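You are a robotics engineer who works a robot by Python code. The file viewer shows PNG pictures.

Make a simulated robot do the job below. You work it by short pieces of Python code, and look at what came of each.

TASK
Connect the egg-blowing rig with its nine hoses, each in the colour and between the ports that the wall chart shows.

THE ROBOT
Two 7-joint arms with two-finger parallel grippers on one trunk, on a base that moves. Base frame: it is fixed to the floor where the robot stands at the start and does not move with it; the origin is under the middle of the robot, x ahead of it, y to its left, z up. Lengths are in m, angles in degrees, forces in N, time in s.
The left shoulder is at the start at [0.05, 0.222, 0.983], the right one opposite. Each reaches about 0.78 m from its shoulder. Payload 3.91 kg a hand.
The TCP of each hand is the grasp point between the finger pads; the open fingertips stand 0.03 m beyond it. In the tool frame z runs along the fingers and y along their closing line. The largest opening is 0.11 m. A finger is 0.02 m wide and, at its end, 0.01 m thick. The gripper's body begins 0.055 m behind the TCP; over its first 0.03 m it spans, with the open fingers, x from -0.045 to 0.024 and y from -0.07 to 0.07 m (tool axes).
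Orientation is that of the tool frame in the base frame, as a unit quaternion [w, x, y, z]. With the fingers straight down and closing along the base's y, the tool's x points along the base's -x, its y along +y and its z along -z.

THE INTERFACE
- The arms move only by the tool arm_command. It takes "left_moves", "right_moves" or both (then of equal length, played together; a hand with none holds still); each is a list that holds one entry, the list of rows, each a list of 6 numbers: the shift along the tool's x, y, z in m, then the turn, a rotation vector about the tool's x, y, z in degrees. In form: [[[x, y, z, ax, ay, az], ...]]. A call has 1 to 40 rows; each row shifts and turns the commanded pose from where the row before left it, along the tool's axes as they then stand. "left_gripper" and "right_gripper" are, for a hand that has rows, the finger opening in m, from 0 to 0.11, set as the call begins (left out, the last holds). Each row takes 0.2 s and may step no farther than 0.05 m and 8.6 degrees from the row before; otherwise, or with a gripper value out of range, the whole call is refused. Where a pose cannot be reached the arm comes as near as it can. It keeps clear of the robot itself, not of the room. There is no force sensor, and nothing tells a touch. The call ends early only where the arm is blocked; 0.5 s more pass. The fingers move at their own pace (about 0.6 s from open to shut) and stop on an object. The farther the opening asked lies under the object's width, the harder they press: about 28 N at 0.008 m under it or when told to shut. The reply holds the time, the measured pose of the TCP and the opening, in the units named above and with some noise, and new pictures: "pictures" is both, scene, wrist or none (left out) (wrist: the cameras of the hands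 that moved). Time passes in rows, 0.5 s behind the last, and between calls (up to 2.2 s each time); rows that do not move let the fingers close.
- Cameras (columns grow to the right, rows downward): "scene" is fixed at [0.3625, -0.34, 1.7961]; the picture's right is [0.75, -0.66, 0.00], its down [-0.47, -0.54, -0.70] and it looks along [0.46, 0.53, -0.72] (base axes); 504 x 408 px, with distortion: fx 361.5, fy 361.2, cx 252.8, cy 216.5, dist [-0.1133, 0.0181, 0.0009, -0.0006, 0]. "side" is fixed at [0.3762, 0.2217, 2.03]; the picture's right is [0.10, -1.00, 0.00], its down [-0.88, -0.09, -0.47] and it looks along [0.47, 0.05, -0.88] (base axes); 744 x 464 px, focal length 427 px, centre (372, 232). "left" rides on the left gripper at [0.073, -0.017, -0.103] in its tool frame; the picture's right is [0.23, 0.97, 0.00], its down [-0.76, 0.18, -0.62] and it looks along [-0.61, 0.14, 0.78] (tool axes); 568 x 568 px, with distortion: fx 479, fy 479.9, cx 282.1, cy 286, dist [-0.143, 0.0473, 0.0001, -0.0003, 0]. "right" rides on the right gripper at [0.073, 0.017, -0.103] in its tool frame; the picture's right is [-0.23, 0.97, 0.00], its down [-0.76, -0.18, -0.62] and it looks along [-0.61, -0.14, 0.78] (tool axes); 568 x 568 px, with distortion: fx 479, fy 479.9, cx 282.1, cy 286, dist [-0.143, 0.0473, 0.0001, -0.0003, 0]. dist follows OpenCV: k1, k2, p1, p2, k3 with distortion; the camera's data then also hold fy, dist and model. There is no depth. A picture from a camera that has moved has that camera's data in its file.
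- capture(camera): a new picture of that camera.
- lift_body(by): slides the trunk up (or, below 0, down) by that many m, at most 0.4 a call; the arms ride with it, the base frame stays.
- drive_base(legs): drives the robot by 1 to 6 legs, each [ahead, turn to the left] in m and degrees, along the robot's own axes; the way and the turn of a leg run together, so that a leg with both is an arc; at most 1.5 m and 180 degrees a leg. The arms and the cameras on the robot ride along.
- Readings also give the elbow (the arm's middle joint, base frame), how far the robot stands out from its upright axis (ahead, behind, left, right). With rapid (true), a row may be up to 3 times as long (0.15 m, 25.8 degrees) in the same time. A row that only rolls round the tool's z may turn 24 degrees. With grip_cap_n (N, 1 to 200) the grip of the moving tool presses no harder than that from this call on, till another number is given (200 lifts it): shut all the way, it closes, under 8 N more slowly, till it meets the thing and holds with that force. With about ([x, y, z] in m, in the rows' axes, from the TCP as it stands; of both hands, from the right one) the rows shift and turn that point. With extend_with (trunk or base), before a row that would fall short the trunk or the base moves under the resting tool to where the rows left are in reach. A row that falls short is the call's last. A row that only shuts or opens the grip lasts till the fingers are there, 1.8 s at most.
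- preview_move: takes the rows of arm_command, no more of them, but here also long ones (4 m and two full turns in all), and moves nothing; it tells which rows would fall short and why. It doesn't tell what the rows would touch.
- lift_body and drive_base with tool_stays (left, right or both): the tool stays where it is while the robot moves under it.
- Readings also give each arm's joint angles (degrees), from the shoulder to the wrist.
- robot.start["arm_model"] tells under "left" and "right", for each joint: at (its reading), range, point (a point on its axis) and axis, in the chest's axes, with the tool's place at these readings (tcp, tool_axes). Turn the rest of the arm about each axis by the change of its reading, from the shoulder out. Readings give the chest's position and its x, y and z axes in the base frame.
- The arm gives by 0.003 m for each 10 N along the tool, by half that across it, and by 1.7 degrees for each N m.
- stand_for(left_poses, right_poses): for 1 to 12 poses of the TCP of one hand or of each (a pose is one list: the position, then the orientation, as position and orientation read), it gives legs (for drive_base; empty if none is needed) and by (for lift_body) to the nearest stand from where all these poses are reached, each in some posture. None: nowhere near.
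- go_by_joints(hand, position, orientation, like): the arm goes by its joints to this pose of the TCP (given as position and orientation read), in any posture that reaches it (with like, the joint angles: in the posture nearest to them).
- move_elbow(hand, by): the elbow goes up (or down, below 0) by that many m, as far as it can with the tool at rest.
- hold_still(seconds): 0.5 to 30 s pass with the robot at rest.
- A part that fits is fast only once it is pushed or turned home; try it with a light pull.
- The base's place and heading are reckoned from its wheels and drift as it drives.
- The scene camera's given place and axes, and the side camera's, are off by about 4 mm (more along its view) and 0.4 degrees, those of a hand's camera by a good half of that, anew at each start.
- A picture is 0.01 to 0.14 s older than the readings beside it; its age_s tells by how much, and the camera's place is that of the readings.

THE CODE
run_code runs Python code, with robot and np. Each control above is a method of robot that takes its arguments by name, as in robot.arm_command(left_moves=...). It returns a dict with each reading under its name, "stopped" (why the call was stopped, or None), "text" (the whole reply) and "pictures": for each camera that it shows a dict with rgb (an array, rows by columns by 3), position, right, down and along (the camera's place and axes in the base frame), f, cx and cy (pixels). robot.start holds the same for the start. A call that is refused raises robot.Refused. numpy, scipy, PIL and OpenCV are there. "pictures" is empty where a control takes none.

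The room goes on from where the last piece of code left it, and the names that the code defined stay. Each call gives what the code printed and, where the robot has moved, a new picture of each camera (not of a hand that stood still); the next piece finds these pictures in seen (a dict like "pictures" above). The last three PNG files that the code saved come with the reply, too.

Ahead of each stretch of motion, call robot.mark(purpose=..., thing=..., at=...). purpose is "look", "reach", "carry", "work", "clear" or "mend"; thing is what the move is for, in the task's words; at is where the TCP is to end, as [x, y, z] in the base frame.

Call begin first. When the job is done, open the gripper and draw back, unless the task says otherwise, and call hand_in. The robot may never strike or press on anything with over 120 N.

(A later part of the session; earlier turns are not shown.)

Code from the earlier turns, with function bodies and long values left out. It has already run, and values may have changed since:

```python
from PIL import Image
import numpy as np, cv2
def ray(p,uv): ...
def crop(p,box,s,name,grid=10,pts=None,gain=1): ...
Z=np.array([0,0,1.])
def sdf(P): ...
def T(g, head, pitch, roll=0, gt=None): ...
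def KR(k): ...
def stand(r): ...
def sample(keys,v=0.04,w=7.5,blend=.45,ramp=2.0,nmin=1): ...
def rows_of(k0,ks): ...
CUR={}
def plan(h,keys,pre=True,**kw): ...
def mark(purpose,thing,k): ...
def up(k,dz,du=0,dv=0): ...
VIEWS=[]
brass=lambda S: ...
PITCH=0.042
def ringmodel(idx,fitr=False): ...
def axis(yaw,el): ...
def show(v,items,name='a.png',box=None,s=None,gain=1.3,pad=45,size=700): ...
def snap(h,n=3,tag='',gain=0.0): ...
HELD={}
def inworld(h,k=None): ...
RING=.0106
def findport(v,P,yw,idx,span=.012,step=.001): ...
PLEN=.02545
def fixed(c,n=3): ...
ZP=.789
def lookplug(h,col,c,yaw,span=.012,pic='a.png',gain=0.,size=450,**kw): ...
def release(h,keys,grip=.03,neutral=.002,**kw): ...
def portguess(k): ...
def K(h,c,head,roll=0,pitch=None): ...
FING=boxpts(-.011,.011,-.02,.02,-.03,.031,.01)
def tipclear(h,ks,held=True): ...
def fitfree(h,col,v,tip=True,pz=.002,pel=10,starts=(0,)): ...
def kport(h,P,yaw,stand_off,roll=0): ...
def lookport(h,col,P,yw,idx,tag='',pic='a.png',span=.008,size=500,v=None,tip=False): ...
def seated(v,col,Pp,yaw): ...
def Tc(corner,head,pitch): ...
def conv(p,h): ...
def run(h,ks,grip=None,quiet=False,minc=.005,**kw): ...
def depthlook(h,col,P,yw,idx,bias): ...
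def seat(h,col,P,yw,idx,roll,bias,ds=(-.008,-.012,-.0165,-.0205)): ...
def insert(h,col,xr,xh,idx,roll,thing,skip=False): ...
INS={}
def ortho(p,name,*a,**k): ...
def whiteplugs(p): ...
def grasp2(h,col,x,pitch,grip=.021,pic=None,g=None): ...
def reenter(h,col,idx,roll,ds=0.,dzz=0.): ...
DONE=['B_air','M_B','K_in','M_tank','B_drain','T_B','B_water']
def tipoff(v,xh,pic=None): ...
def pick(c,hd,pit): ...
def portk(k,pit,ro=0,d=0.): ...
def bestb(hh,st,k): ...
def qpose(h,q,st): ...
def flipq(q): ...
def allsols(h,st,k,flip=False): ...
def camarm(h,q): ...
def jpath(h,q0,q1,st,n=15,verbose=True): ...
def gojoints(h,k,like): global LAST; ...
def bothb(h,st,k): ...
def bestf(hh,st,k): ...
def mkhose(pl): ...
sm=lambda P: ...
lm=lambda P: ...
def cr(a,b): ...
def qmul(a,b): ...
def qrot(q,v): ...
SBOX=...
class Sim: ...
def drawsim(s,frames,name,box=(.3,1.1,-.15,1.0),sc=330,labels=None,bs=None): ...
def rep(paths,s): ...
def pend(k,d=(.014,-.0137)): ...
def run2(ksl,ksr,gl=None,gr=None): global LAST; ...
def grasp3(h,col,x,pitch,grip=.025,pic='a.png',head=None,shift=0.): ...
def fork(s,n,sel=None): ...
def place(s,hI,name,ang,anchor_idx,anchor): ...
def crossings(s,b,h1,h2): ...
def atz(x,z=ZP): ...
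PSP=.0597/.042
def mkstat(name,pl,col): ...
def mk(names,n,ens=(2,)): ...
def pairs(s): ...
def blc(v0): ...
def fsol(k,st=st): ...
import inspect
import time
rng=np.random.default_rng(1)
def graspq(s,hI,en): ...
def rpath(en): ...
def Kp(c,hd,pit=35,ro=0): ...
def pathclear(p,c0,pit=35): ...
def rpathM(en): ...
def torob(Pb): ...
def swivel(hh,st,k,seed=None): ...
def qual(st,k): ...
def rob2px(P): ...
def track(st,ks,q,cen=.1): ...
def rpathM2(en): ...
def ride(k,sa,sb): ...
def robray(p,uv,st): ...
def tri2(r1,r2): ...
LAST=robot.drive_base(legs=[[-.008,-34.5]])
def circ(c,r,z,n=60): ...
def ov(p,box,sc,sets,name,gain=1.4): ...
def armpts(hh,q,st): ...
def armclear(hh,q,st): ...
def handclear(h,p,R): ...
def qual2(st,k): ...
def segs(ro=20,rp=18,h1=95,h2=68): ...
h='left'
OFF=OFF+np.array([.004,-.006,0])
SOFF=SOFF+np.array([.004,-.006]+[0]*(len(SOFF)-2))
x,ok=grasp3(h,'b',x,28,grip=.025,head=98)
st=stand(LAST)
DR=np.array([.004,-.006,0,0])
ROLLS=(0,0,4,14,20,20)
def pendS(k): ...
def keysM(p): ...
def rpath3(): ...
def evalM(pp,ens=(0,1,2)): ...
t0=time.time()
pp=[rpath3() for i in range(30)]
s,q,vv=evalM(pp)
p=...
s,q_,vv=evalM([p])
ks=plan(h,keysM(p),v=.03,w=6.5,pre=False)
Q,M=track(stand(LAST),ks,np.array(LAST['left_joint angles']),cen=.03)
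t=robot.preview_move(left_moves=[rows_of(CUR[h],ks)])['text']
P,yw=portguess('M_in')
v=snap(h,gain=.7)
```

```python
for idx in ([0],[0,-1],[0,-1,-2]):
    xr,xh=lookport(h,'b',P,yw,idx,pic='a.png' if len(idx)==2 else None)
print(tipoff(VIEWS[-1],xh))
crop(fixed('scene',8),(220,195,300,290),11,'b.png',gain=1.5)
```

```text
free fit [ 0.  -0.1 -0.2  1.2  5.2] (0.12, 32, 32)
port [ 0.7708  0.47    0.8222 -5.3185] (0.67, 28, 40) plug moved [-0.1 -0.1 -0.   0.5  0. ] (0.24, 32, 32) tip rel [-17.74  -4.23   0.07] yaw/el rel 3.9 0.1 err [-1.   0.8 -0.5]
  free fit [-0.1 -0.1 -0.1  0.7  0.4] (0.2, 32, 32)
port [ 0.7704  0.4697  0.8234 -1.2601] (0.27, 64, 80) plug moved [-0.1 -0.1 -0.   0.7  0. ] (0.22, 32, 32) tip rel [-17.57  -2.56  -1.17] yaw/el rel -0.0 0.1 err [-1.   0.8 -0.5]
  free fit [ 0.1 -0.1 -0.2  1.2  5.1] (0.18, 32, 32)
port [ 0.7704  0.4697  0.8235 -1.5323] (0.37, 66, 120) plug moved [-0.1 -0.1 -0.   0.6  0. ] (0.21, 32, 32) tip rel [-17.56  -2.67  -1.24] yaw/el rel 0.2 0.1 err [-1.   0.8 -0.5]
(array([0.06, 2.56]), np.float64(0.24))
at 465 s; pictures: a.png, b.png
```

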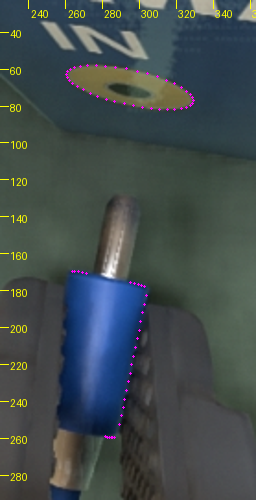

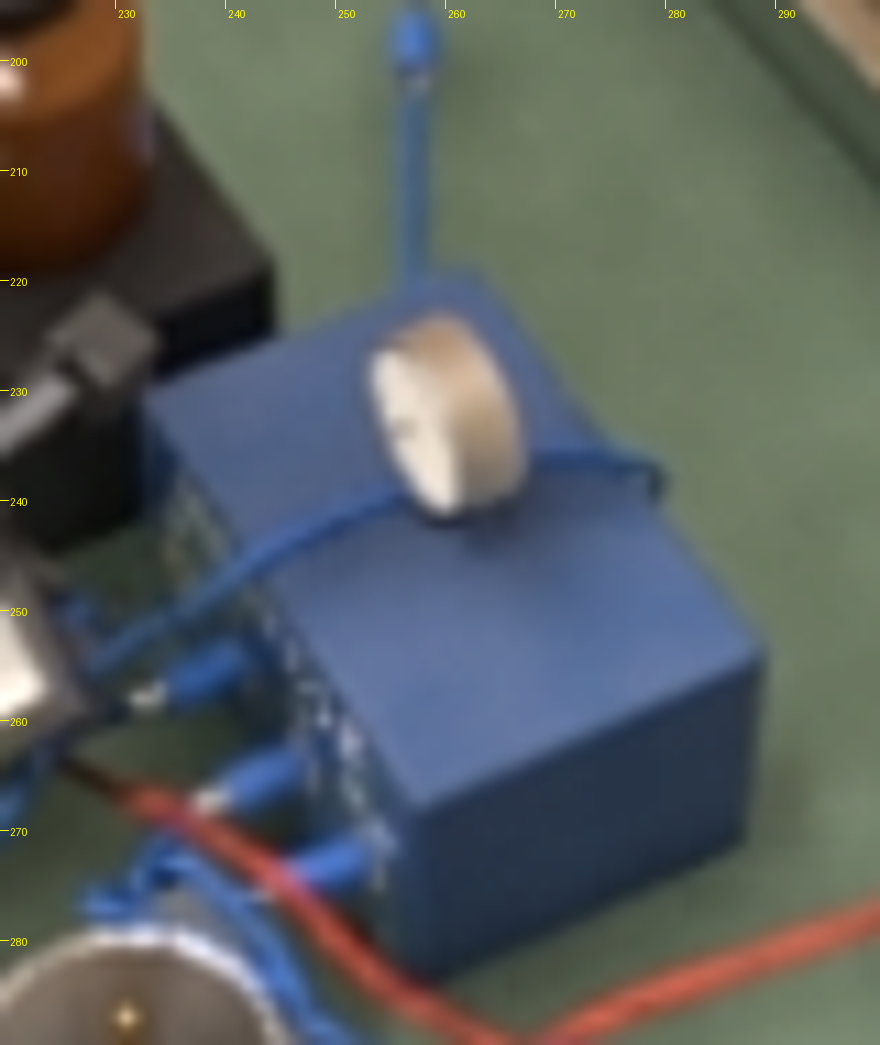

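```python
xr,xh=lookport(h,'b',P,yw,[0,-1],pic=None)
AIM=.0003
ok=insert(h,'b',xr,xh,[0,-1],20,'blue hose plug into manifold port IN')
```

```text
free fit [ 0.1 -0.1 -0.2  1.2  5.1] (0.17, 32, 32)
port [ 0.7704  0.4697  0.8234 -1.3106] (0.29, 63, 80) plug moved [-0.1 -0.1 -0.   0.5  0. ] (0.22, 32, 32) tip rel [-17.59  -2.67  -1.15] yaw/el rel -0.1 0.1 err [-1.   0.8 -0.5]
  free fit [ 0.  -0.  -0.2  0.   0.7] (0.22, 32, 32)
port [ 0.7692  0.4708  0.8231 -0.9768] (0.32, 37, 80) plug moved [-0. -0. -0.  0.  0.] (0.23, 32, 32) tip rel [-0.75 -1.15  0.55] yaw/el rel -0.3 0.0 err [ 0.1  0.3 -0.5]
  free fit [ 0.2 -0.  -0.3  0.7  4.9] (0.17, 32, 32)
port [ 0.7709  0.4709  0.8213 -0.8894] (0.31, 27, 80) plug moved [-0.   0.  -0.   0.2  0. ] (0.23, 32, 32) tip rel [ 2.74 -0.12  2.06] yaw/el rel -0.2 0.1 err [-0.5 -0.6  1.2]
depth 10.02 (coarse 9.8) [0.29 2.15] (0.85, 12, 80) slip -0.3 lag 10.2 err [-6.6 -0.6  1.9]
depth 10.23 (coarse 10.2) [0.15 2.11] (0.92, 13, 80) slip -0.1 lag 12.6 err [-8.8 -0.7  1.7]
depth 10.15 (coarse 10.0) [0.39 2.14] (0.98, 12, 80) slip -0.4 lag 14.9 err [-11.8  -0.6   2.3]
NOT HOME
at 469 s; pictures: scene, left, side, a.png
```

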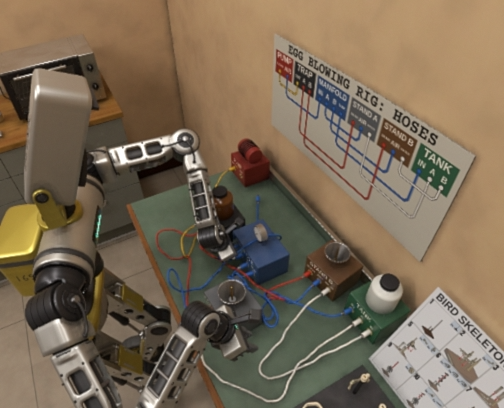

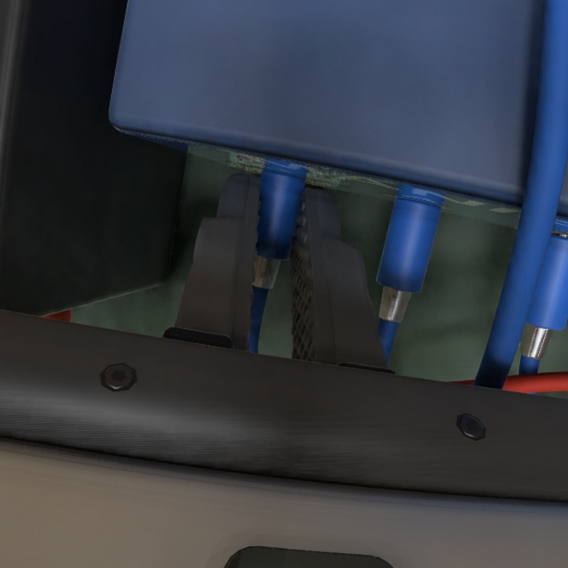

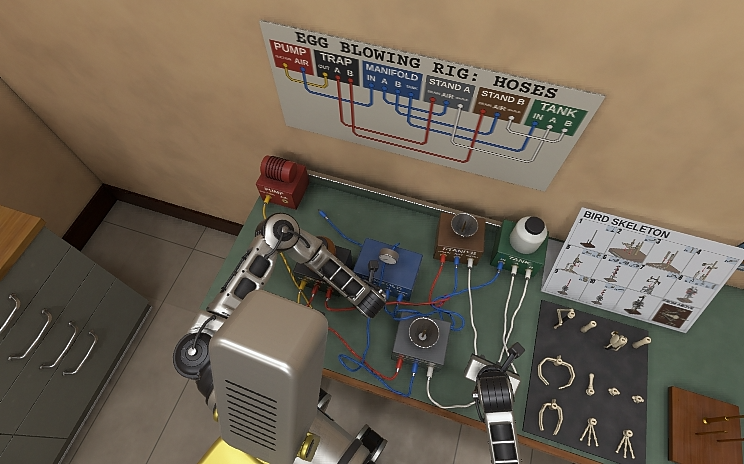

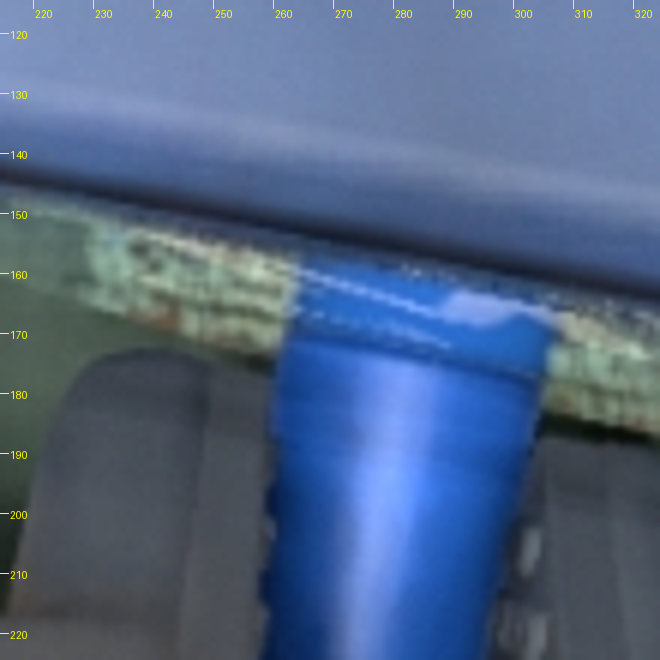

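```python
Pp,yw_=INS['P'],INS['yw']; vP=VIEWS[-1]
def nbdepth(v,colN,dv_,yaw):
    hn,d,e2,sh=fitfree(h,'b',v,False,pz=.0001,pel=.2); keep=HELD[h]; HELD[h]=hn; CURk=CUR[h]; xh=inworld(h,v['cmd']); HELD[h]=keep
    n=axis(yaw,0); s_=np.cross(Z,n); Pn=xh[:3]+n*(PLEN/2+.0003)+s_*dv_
    return seated(v,colN,Pn,yaw),np.round(xh,4)
print('pressed',nbdepth(vP,'b',-.042,-1.2))
run(h,[kport(h,Pp,yw_,d_,20) for d_ in(-.018,-.0140,-.0105)],quiet=True)
v=snap(h); print('pulled',nbdepth(v,'b',-.042,-1.2),np.round(v['err'][:3]*1e3,1))
im=Image.new('RGB',(1300,1000)); im.paste(crop(v,(220,135,480,235),5,None,gain=1.8),(0,0)); im.paste(crop(vP,(220,135,480,235),5,None,gain=1.8),(0,500)); im.save('a.png')
```

```text
pressed ((array([13.63,  0.17,  0.04]), array([-0.2,  0.4]), (0.04, 45, 52)), array([ 0.7678,  0.4708,  0.8234, -1.6531, -0.124 ]))
pulled ((array([13.74,  0.26, -0.01]), array([0.2, 0.4]), (0.03, 49, 52)), array([ 0.7529,  0.4711,  0.8234, -1.3736, -0.0207])) [ 3.6 -1.1  1.5]
at 470 s; pictures: scene, side, a.png
```

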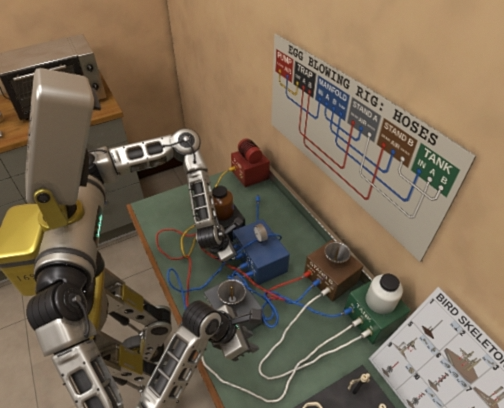

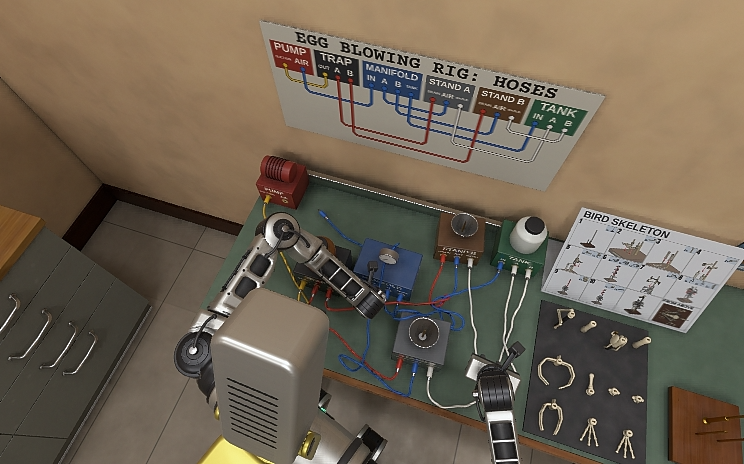

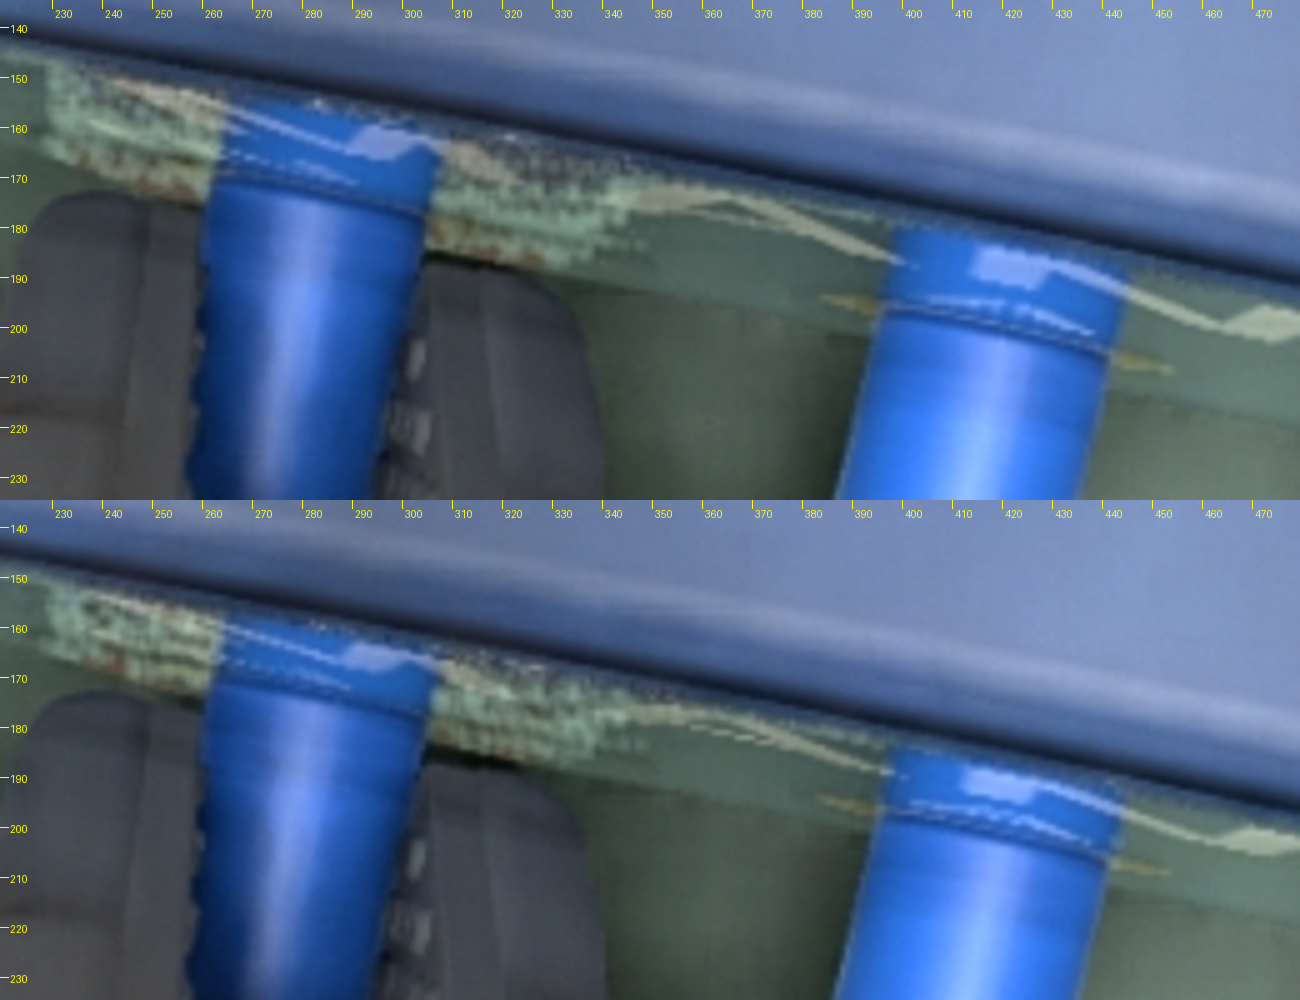

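```python
DONE.append('M_in')
ps=fixed('side',6); ortho(ps,'a.png',u0=.86,u1=1.06,v0=.5,v1=.86,z=.789,s=3500,gain=1.3,step=.02)
c2=np.array([.9755,.6845]); st=stand(LAST); q0=np.array(LAST['left_joint angles'])
for hd in (57,64,70):
  for pit in (30,33):
    g=pick(c2,hd,pit)
    keys=[np.r_[.695,.455,.925,2,28,17],np.r_[.76,.465,.975,18,28,10],np.r_[.90,.55,.975,hd-12,28,2],up(g,.10,-.005,-.015),up(g,.045)]
    a=inworld(h); k0=CUR[h].copy(); k1=k0.copy(); k1[:3]+=-KR(k0)[:,2]*.03+Z*.005
    ks=np.vstack([sample([k0,k1]+keys,v=.04),sample([up(g,.045),g],v=.02)]); Q,M=track(st,ks,q0,cen=.03)
    print(hd,pit,np.round(M.min(0)*[1,1e3,1]),np.round(Q[-1]),min(handclear(h,k[:3]-OFF,KR(k)) for k in ks[2:]))
    for rp in (10,20):
        ks2=sample([g,up(g,.045,-.008,.004),Kp((.925,.735,.87),35,pit,rp*.3),Kp((.897,.795,.85),8,pit,rp*.9),portk('P_air',pit,rp,.018),portk('P_air',pit,rp,-.002)],v=.03); Q2,M2=track(st,ks2,Q[-1],cen=.03)
        print('     ',rp,np.round(M2.min(0)*[1,1e3,1]),np.round(Q2[-1]),min(handclear(h,k[:3]-OFF,KR(k)) for k in ks2))
```

```text
57 30 [22. 27. 69.] [  76.   31. -106.   46.   65.  -69.  -76.] (np.float64(0.03197207970343981), 'Tccyl:body')
      10 [38. 31. 46.] [  80.   67. -106.   78.   59.  -46. -134.] (np.float64(0.020346999299419313), 'Pm2:cam')
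      20 [38. 31. 55.] [  80.   63. -108.   79.   50.  -55. -128.] (np.float64(0.020920542854349307), 'Pm2:cam')
57 33 [22. 20. 70.] [  76.   30. -107.   47.   62.  -70.  -73.] (np.float64(0.03171799806262388), 'Tccyl:body')
      10 [39. 24. 44.] [  79.   68. -107.   81.   54.  -44. -129.] (np.float64(0.02743193145747414), 'Pm2:cam')
      20 [37. 24. 53.] [  80.   65. -108.   81.   45.  -53. -125.] (np.float64(0.027935665206296638), 'Pm2:cam')
64 30 [22. 24. 72.] [  76.   27. -106.   39.   68.  -72.  -74.] (np.float64(0.03581710282471285), 'Tccyl:body')
      10 [38. 30. 46.] [  80.   67. -107.   78.   59.  -46. -133.] (np.float64(0.020346999299419313), 'Pm2:cam')
      20 [37. 30. 54.] [  80.   63. -108.   79.   50.  -54. -128.] (np.float64(0.020920542854349307), 'Pm2:cam')
64 33 [22. 17. 73.] [  76.   26. -107.   39.   66.  -73.  -71.] (np.float64(0.035707470209570345), 'Tccyl:body')
      10 [37. 23. 44.] [  80.   68. -108.   81.   54.  -44. -129.] (np.float64(0.02743193145747414), 'Pm2:cam')
      20 [36. 23. 53.] [  80.   65. -109.   81.   45.  -53. -125.] (np.float64(0.027935665206296638), 'Pm2:cam')
70 30 [22. 19. 73.] [  75.   22. -106.   30.   71.  -73.  -73.] (np.float64(0.04097150243257799), 'Tccyl:body')
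      10 [32. 27. 46.] [  80.   67. -107.   78.   59.  -46. -133.] (np.float64(0.020346999299419313), 'Pm2:cam')
      20 [32. 27. 54.] [  80.   63. -108.   79.   50.  -54. -128.] (np.float64(0.020920542854349307), 'Pm2:cam')
70 33 [22. 12. 74.] [  75.   21. -107.   29.   68.  -74.  -71.] (np.float64(0.04088064645789119), 'Tccyl:body')
      10 [32. 20. 44.] [  80.   68. -108.   81.   54.  -44. -129.] (np.float64(0.02743193145747414), 'Pm2:cam')
      20 [32. 20. 53.] [  80.   65. -109.   81.   45.  -53. -125.] (np.float64(0.027935665206296638), 'Pm2:cam')
at 470 s; pictures: a.png
```

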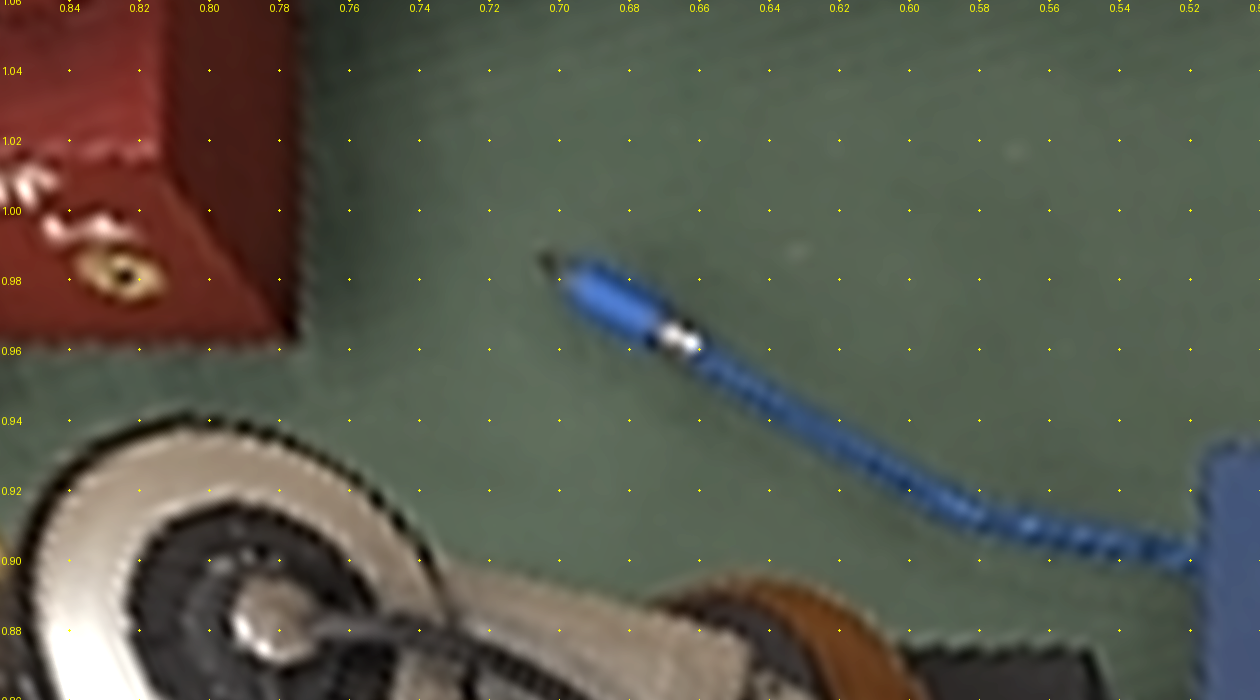

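```python
pit=32; c2=np.array([.974,.6845]); g=pick(c2,60,pit)
keys=[np.r_[.70,.453,.925,2,28,17],np.r_[.765,.462,.98,18,28,10],np.r_[.90,.55,.98,48,29,2],up(g,.10,-.005,-.015),up(g,.04)]
ks=release(h,keys,v=.04,w=7.5,neutral=.003); tipclear(h,ks[4:],held=False)
t=robot.preview_move(left_moves=[rows_of(CUR[h],ks)])['text']; assert t.startswith('every'),t
mark('reach','last plug of the blue hose',g); run(h,ks,grip=.026)
ps=fixed('side'); ortho(ps,'b.png',u0=.55,v0=.2,v1=.95,s=1700)
x=lookplug(h,'b',np.r_[c2+SOFF[:2],ZP],60,span=.018,gain=.7)
st=stand(LAST); q=np.array(LAST['left_joint angles']); print('arm clear',armclear(h,q,(st[0]-OFF[0],st[1]-OFF[1],st[2],st[3])))
```

```text
rows 18 hand (np.float64(0.029), 'T:body', 0) arm 0.044 margin 20 bad [] q [  80.   33. -103.   52.   62.  -77.  -73.]
fingers/plug (0.031, 'Tcyl', 5)
t=474.3 err mm [1.6 0.6 0.4] deg [-0.04 -0.12 -0.26] w=0.0263 q=[85.6, 30.8, -118.6, 51.0, 73.6, -71.1, -70.8] zc=1.1645 stop=None
plug [ 0.9742  0.6741  0.79   60.1248] r 6.71 (0.03, 52, 52) above corner -31.4 err [ 0.8  1.1  0.6 -0.3  0.1 -0.1]
arm clear 0.049934040383243734
at 474 s; pictures: scene, left, side, b.png, a.png
```

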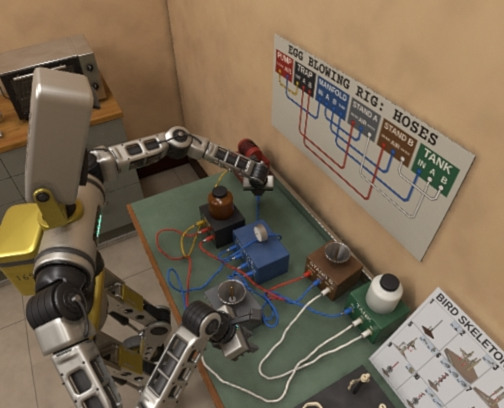

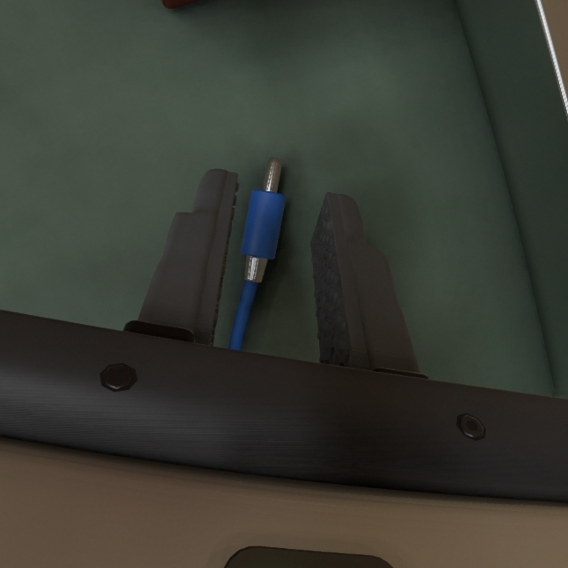

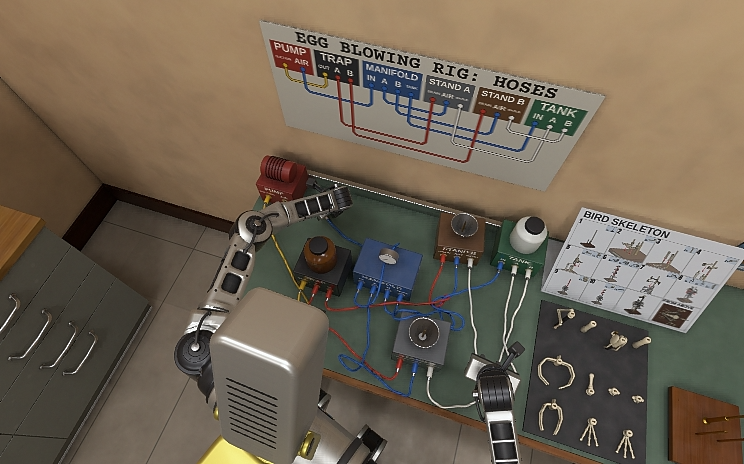

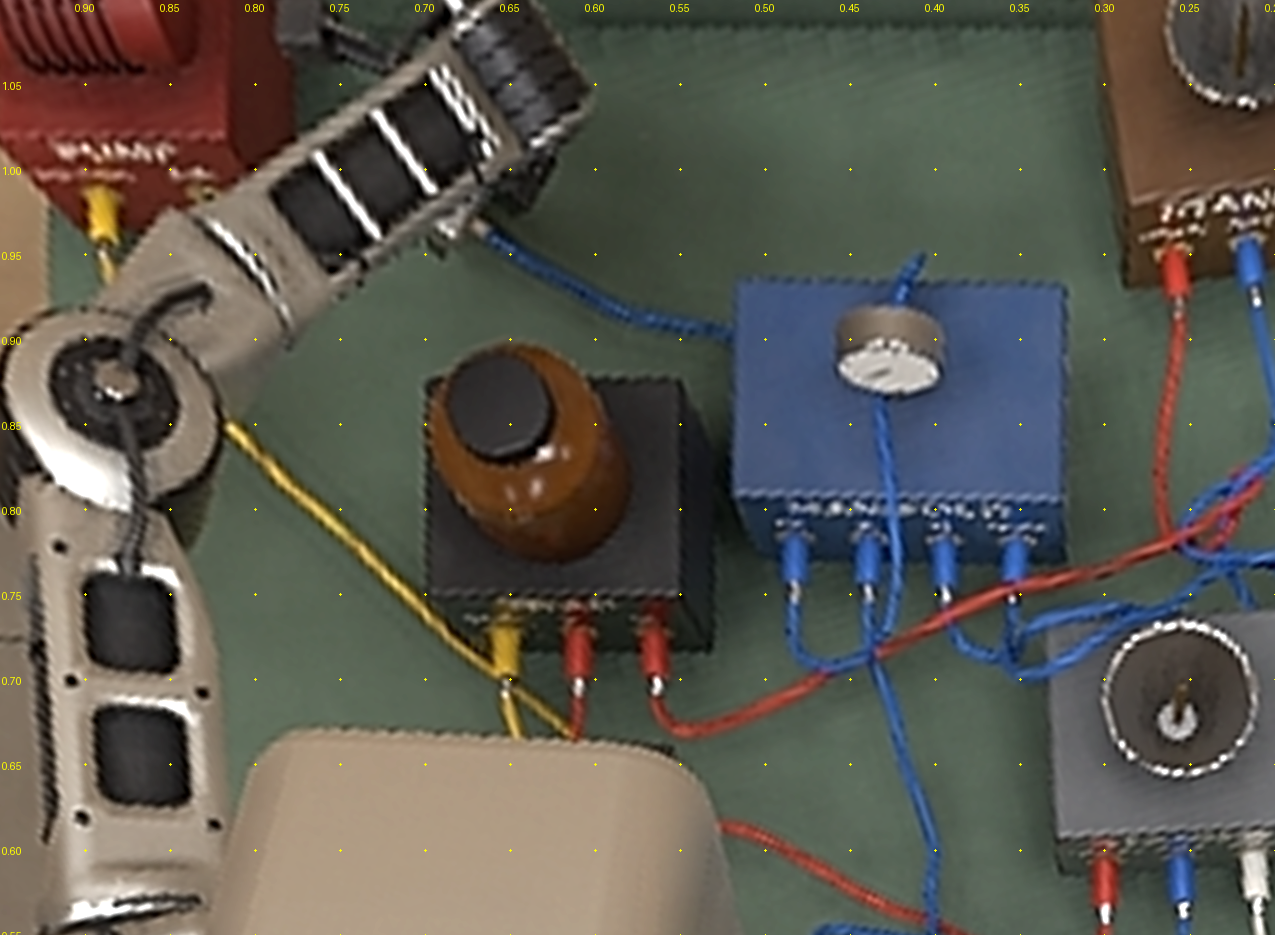

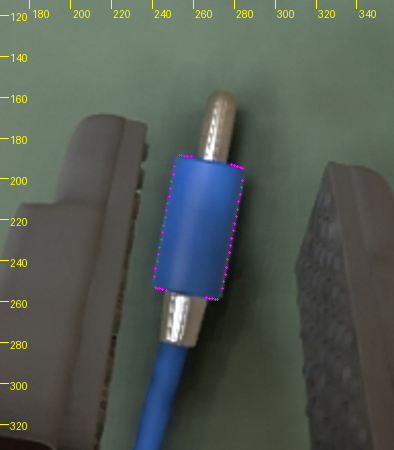

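```python
x=atz(x); g=T(x[:3],x[3],pit); Q,M=track(st,sample([CUR[h],up(g,.012),g],v=.018,w=4),q,cen=0.02); print(np.round(M[-1]*[1,1e3,1])); assert M[-1,1]>.015
x,ok=grasp3(h,'b',x,pit)
print(ok,inworld(h))
SBOX[:]=SBOX[:-1]
s=mk(['BB','TB','Y2'],1,ens=(0,1,2)); s.carry(0,1,[list(p)+pendS('M_in')]*3,3.2,.4)
s=fork(s,2)
pP=[[(.967,.69,.83,58),(.925,.74,.865,35),(.893,.80,.848,8)],[(.967,.69,.84,58),(.92,.745,.885,40),(.893,.80,.85,8)]]
s.carry(0,0,rep([a+pendS('P_air') for a in pP],s),1.8,.5); drawsim(s,[0],'b.png',box=(.6,1.12,.25,.95),sc=480)
```

```text
[33. 21. 69.]
rows 5 hand (np.float64(0.048), 'table:body', 4) arm 0.018 margin 33 bad [] q [  75.   29. -103.   44.   62.  -72.  -73.]
t=475.6 err mm [ 0.3 -0.7  2.6] deg [-0.08 -0.18 -0.14] w=0.0254 q=[80.0, 27.4, -117.6, 44.2, 73.0, -67.8, -71.0] zc=1.1645 stop=None
plug [ 0.9732  0.6741  0.787  59.8282] r 6.77 (0.04, 52, 52) above corner 6.0 err [ 0.3 -0.4  2.5 -0.1  0.  -0.2]
t=476.2 err mm [ 0.3 -0.9  2.7] deg [-0.08 -0.18 -0.14] w=0.0125 q=[80.0, 27.4, -117.6, 44.3, 73.0, -67.8, -71.0] zc=1.1645 stop=None
held (array([-0.0006, -0.0007,  0.0289]), array([ 0.847 , -0.0477,  0.5294])) (0.2, 32, 32) [-0.1  1.1 -0.1  2.7 -0. ]
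True [ 0.9738  0.6748  0.7869 62.8562 -0.0057]
at 476 s; pictures: scene, left, side, a.png, b.png
```

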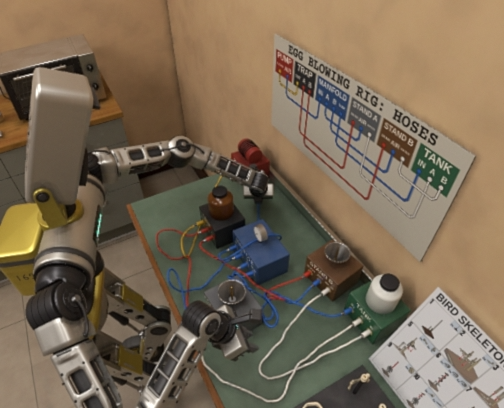

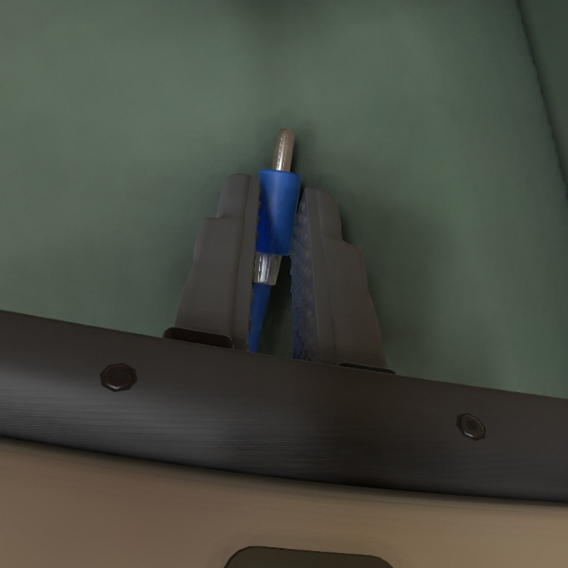

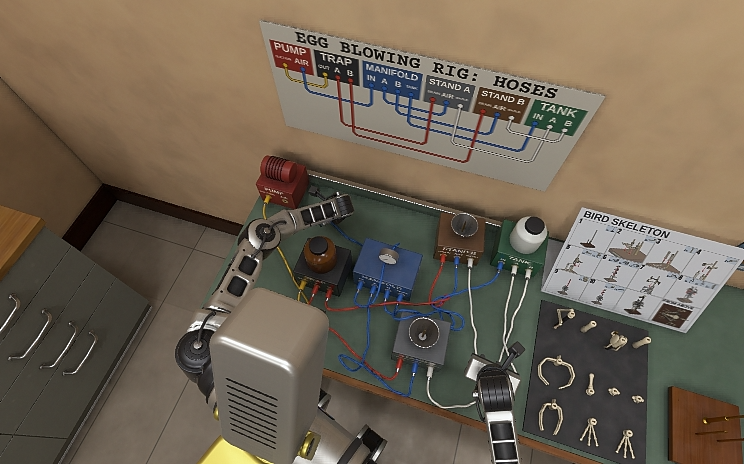

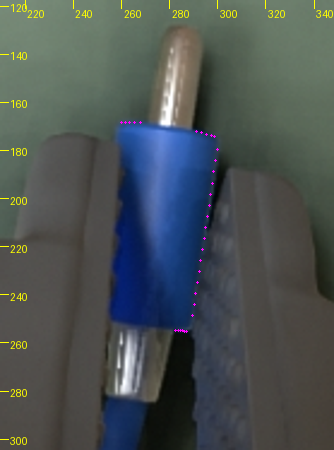

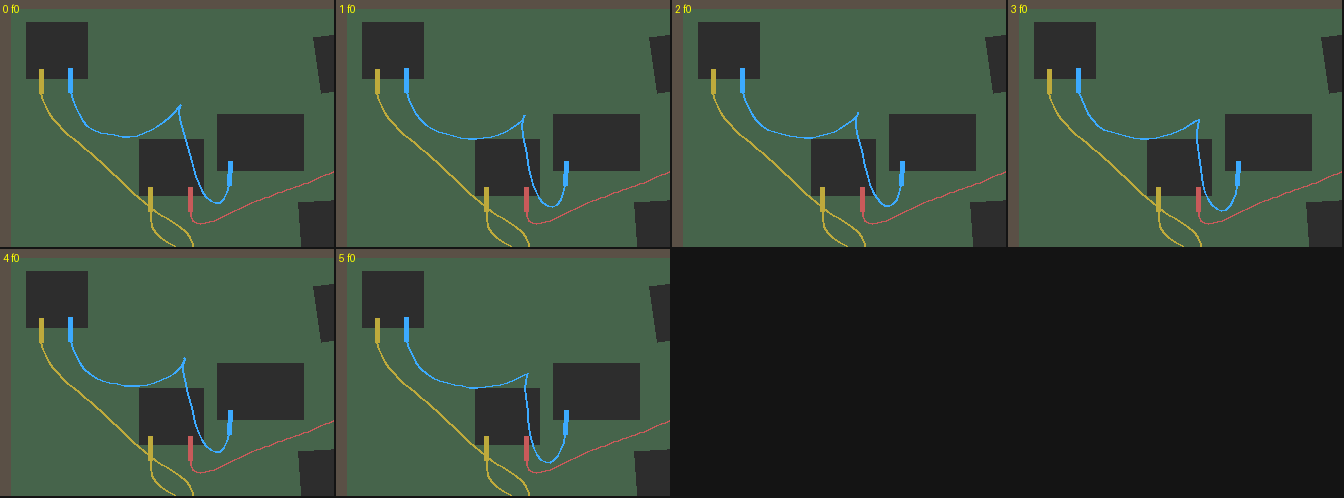

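```python
P,yw=portguess('P_air'); RP=15
keys=[K(h,(.969,.68,.835),61),K(h,(.928,.735,.872),37,roll=4),K(h,(.897,.792,.848),8,roll=13),kport(h,P,yw,.018,RP)]
ks=plan(h,keys,v=.028,w=6,pre=False); tipclear(h,ks[2:])
Q,M=track(stand(LAST),ks,np.array(LAST['left_joint angles']),cen=.03); print(np.round(M*[1,1e3,1]).T); assert M[:,1].min()>.02
t=robot.preview_move(left_moves=[rows_of(CUR[h],ks)])['text']; assert t.startswith('every'),t
mark('carry','blue hose plug to pump air port',ks[-1]); run(h,ks)
v=snap(h,gain=.7); print(np.round(v['err']*[1e3,1e3,1e3,1,1,1],1))
xr,xh=lookport(h,'b',P,yw,[0,PSP],pic='a.png')
ortho(fixed('side'),'b.png',u0=.55,v0=.2,v1=.95,s=1700)
```

```text
rows 15 hand (np.float64(0.044), 'Tccyl:wrist', 5) arm 0.026 margin 34 bad [] q [  72.   72.  -98.   90.   47.  -52. -129.]
fingers/plug (0.017, 'P', 12)
[[31. 32. 33. 33. 33. 33. 33. 33. 34. 34. 34. 34. 34. 35. 35.]
 [27. 40. 54. 46. 40. 39. 42. 46. 51. 59. 65. 73. 79. 83. 86.]
 [69. 72. 74. 74. 73. 73. 71. 70. 68. 66. 63. 60. 55. 51. 49.]]
t=479.7 err mm [-1.2 -3.4  2.1] deg [ 0.37 -0.14  0.05] w=0.0122 q=[92.6, 70.0, -123.6, 90.9, 49.1, -48.0, -122.3] zc=1.1603 stop=None
[-1.4 -2.6  1.4  0.2  0.2  0.3]
  free fit [ 0.6 -0.1 -0.4 -2.1 -0.1] (0.14, 32, 32)
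port [0.9663 0.8024 0.8228 1.1183] (0.65, 45, 80) plug moved [ 0.6 -0.1 -0.1 -1.9 -0. ] (0.22, 32, 32) tip rel [-17.82  -6.9    1.45] yaw/el rel -3.2 -0.4 err [-0.4 -0.9  0.4]
at 483 s; pictures: scene, left, side, a.png, b.png
```

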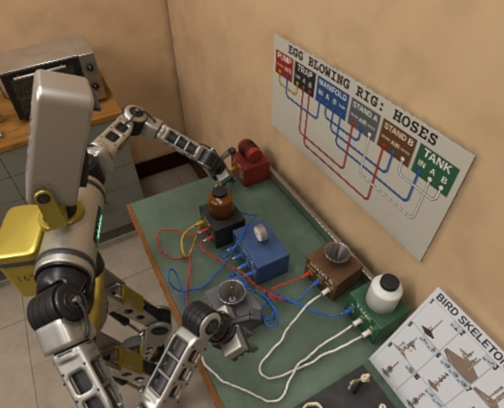

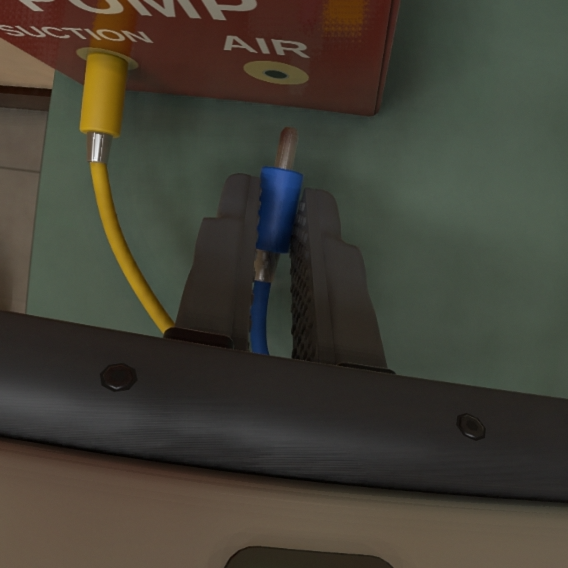

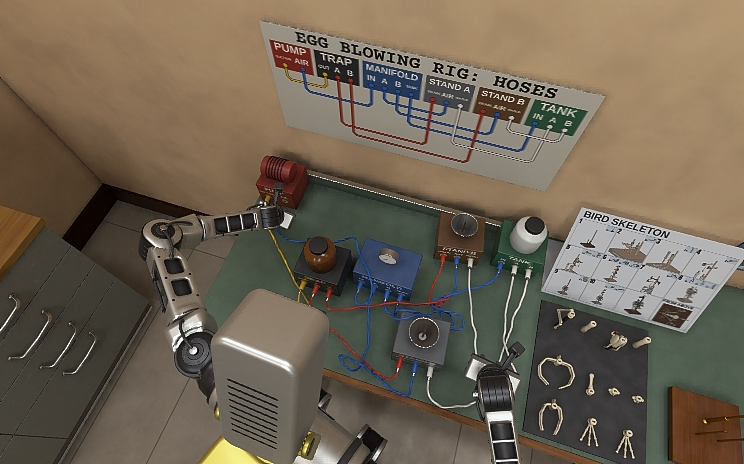

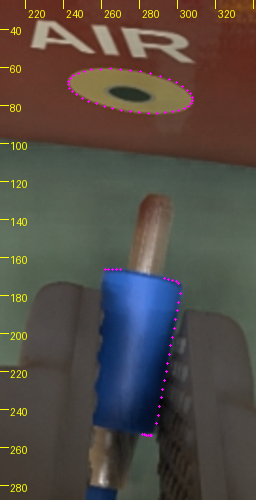

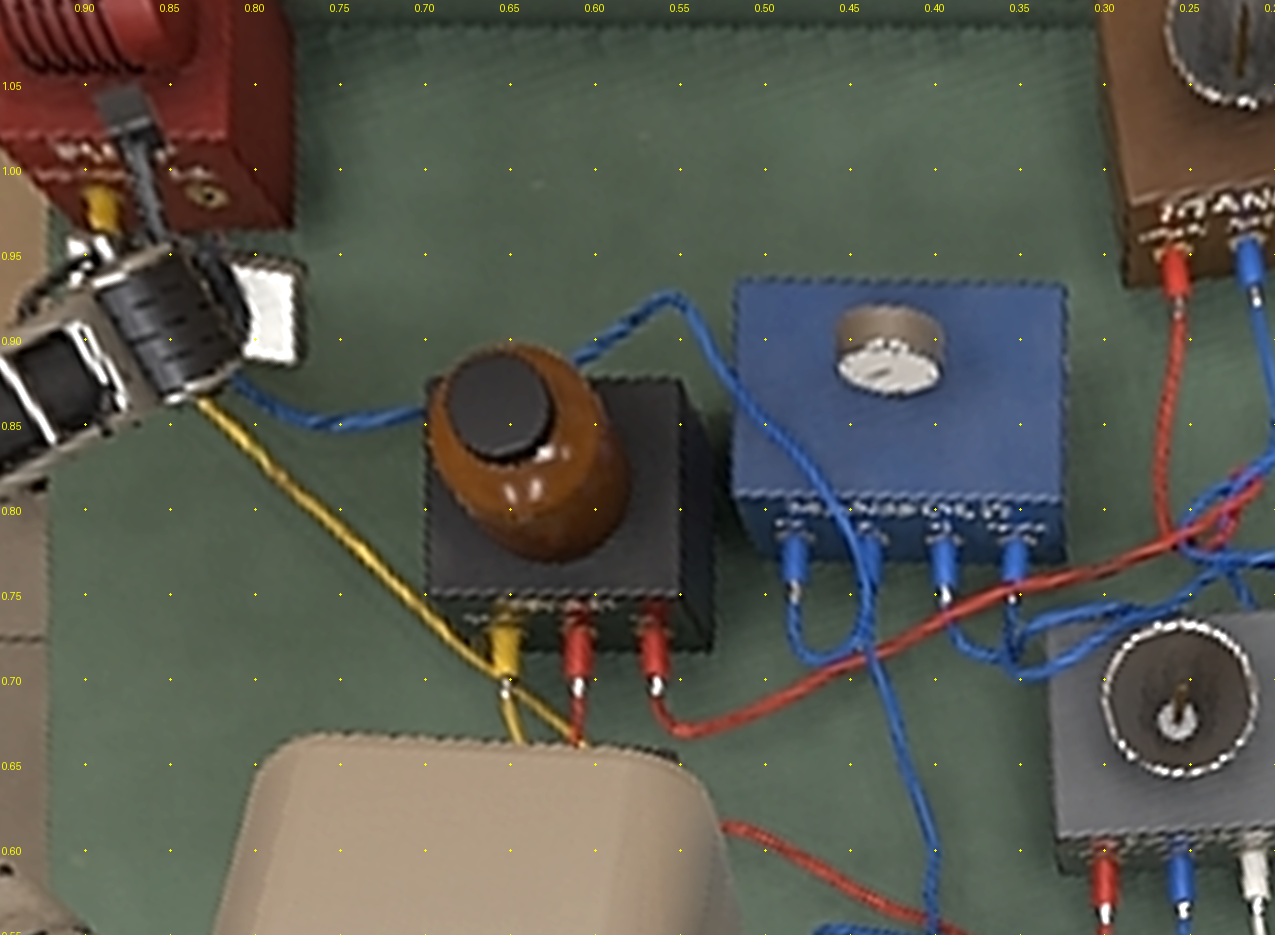

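```python
v=snap(h,n=8)
for idx in ([0],[0,PSP]):
    xr,xh=lookport(h,'b',P,yw,idx,pic=None,v=v)
print(tipoff(v,xh))
# pump's foot edge for the yaw
def onzT(v,uv,z): o,d=ray(v,uv); return o+d*(z-o[2])/d[2]
a,b=onzT(v,(150,95),.7825),onzT(v,(370,114.5),.7825); print(a,b,np.degrees(np.arctan2(b[0]-a[0],a[1]-b[1])))
n=axis(0,0); print('yellow',seated(v,'y',xr[:3]+[0,.0597,0],0.))
show(v,[a_[0] for a_ in ringmodel([0,PSP])(xr,v)],'a.png',size=1300,gain=1.8,pad=25)
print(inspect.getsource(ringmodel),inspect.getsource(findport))
crop(v,(60,20,400,140),4,'b.png',gain=1.8)
```

```text
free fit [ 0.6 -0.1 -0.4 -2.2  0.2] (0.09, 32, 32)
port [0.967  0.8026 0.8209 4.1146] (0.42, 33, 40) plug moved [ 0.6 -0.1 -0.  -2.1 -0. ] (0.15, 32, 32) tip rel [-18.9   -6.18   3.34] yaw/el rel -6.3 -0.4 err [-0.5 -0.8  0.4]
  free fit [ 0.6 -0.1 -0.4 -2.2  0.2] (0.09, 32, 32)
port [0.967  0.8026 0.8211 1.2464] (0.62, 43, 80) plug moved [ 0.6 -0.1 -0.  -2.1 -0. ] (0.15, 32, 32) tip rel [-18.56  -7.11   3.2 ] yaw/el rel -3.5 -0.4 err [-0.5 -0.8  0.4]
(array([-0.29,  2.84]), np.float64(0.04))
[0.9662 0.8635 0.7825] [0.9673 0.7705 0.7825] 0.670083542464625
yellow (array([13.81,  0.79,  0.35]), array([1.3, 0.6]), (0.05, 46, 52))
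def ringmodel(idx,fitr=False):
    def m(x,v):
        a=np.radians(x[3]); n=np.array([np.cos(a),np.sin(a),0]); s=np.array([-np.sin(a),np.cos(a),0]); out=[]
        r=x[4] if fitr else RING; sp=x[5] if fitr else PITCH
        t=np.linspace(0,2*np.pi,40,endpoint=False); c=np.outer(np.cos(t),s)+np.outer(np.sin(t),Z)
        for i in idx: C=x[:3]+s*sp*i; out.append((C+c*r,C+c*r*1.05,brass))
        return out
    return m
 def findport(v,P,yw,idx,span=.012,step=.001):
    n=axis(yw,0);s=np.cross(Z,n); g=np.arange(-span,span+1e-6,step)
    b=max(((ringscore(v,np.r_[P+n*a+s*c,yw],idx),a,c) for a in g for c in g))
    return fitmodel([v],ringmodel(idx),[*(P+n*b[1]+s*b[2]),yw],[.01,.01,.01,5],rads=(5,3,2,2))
at 483 s; pictures: a.png, b.png
```

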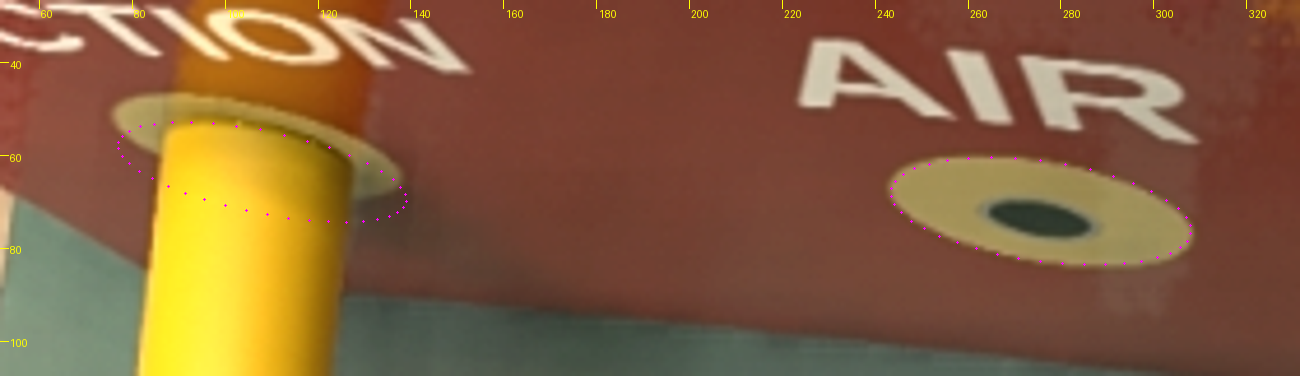

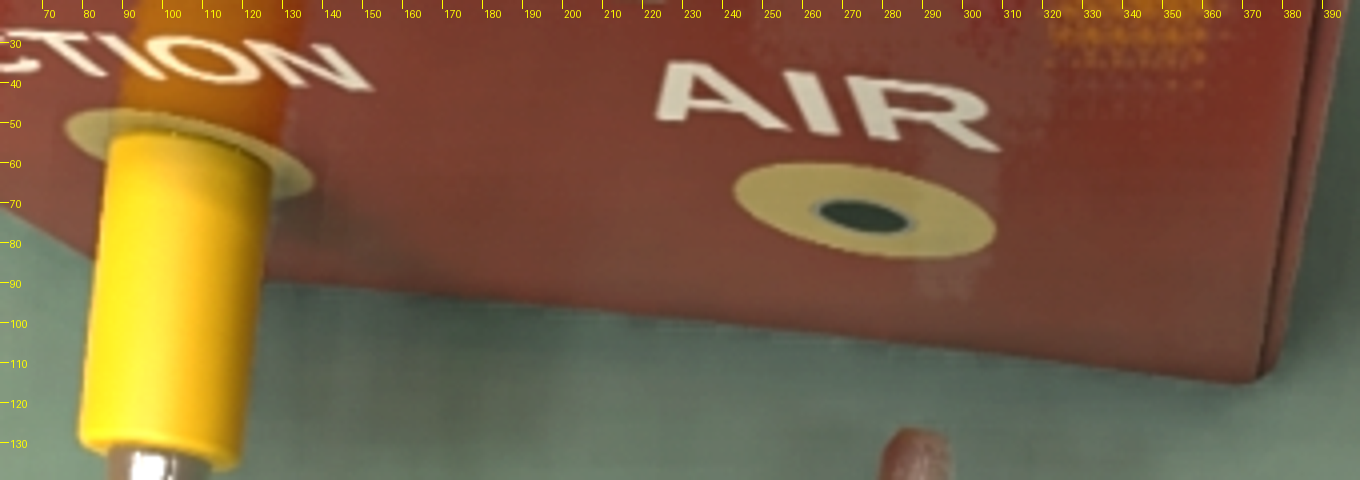

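```python
ringmodel0=ringmodel
def ringmodel(idx,fitr=False):
    if len(idx)<2 or abs(idx[1]-PSP)>1e-6: return ringmodel0(idx,fitr)
    def m(x,v):
        a=np.radians(x[3]); s=np.array([-np.sin(a),np.cos(a),0]); out=[]
        for i,t in ((0,np.linspace(0,2*np.pi,40,endpoint=False)),(PSP,np.radians(np.r_[np.linspace(-5,55,12),np.linspace(150,215,12)]))):
            c=np.outer(np.cos(t),s)+np.outer(np.sin(t),Z); C=x[:3]+s*PITCH*i; out.append((C+c*RING,C+c*RING*1.05,brass))
        return out
    return m
P2=np.array([.966,.8025,.8235])
for y0 in (-.3,-1):
    xr,xh=lookport(h,'b',P2,y0,[0,PSP],pic=None,v=v,span=.003)
show(v,[a_[0] for a_ in ringmodel([0,PSP])(xr,v)],'a.png',size=1300,gain=1.8,pad=25)
print('yellow',seated(v,'y',xr[:3]+np.cross(Z,axis(xr[3],0))*.0597,xr[3]))
```

```text
free fit [ 0.6 -0.1 -0.4 -2.2  0.2] (0.09, 32, 32)
port [0.9661 0.8021 0.8237 3.5742] (0.4, 42, 64) plug moved [ 0.6 -0.1 -0.  -2.1 -0. ] (0.15, 32, 32) tip rel [-17.91  -5.91   0.63] yaw/el rel -5.8 -0.4 err [-0.5 -0.8  0.4]
  free fit [ 0.6 -0.1 -0.4 -2.2  0.2] (0.09, 32, 32)
port [ 0.9657  0.8018  0.8251 -3.0362] (0.69, 27, 64) plug moved [ 0.6 -0.1 -0.  -2.1 -0. ] (0.15, 32, 32) tip rel [-16.68  -7.64  -0.78] yaw/el rel 0.8 -0.4 err [-0.5 -0.8  0.4]
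yellow (array([11.1 , -0.63,  1.21]), array([2.8, 3.2]), (0.05, 44, 52))
at 483 s; pictures: a.png
```

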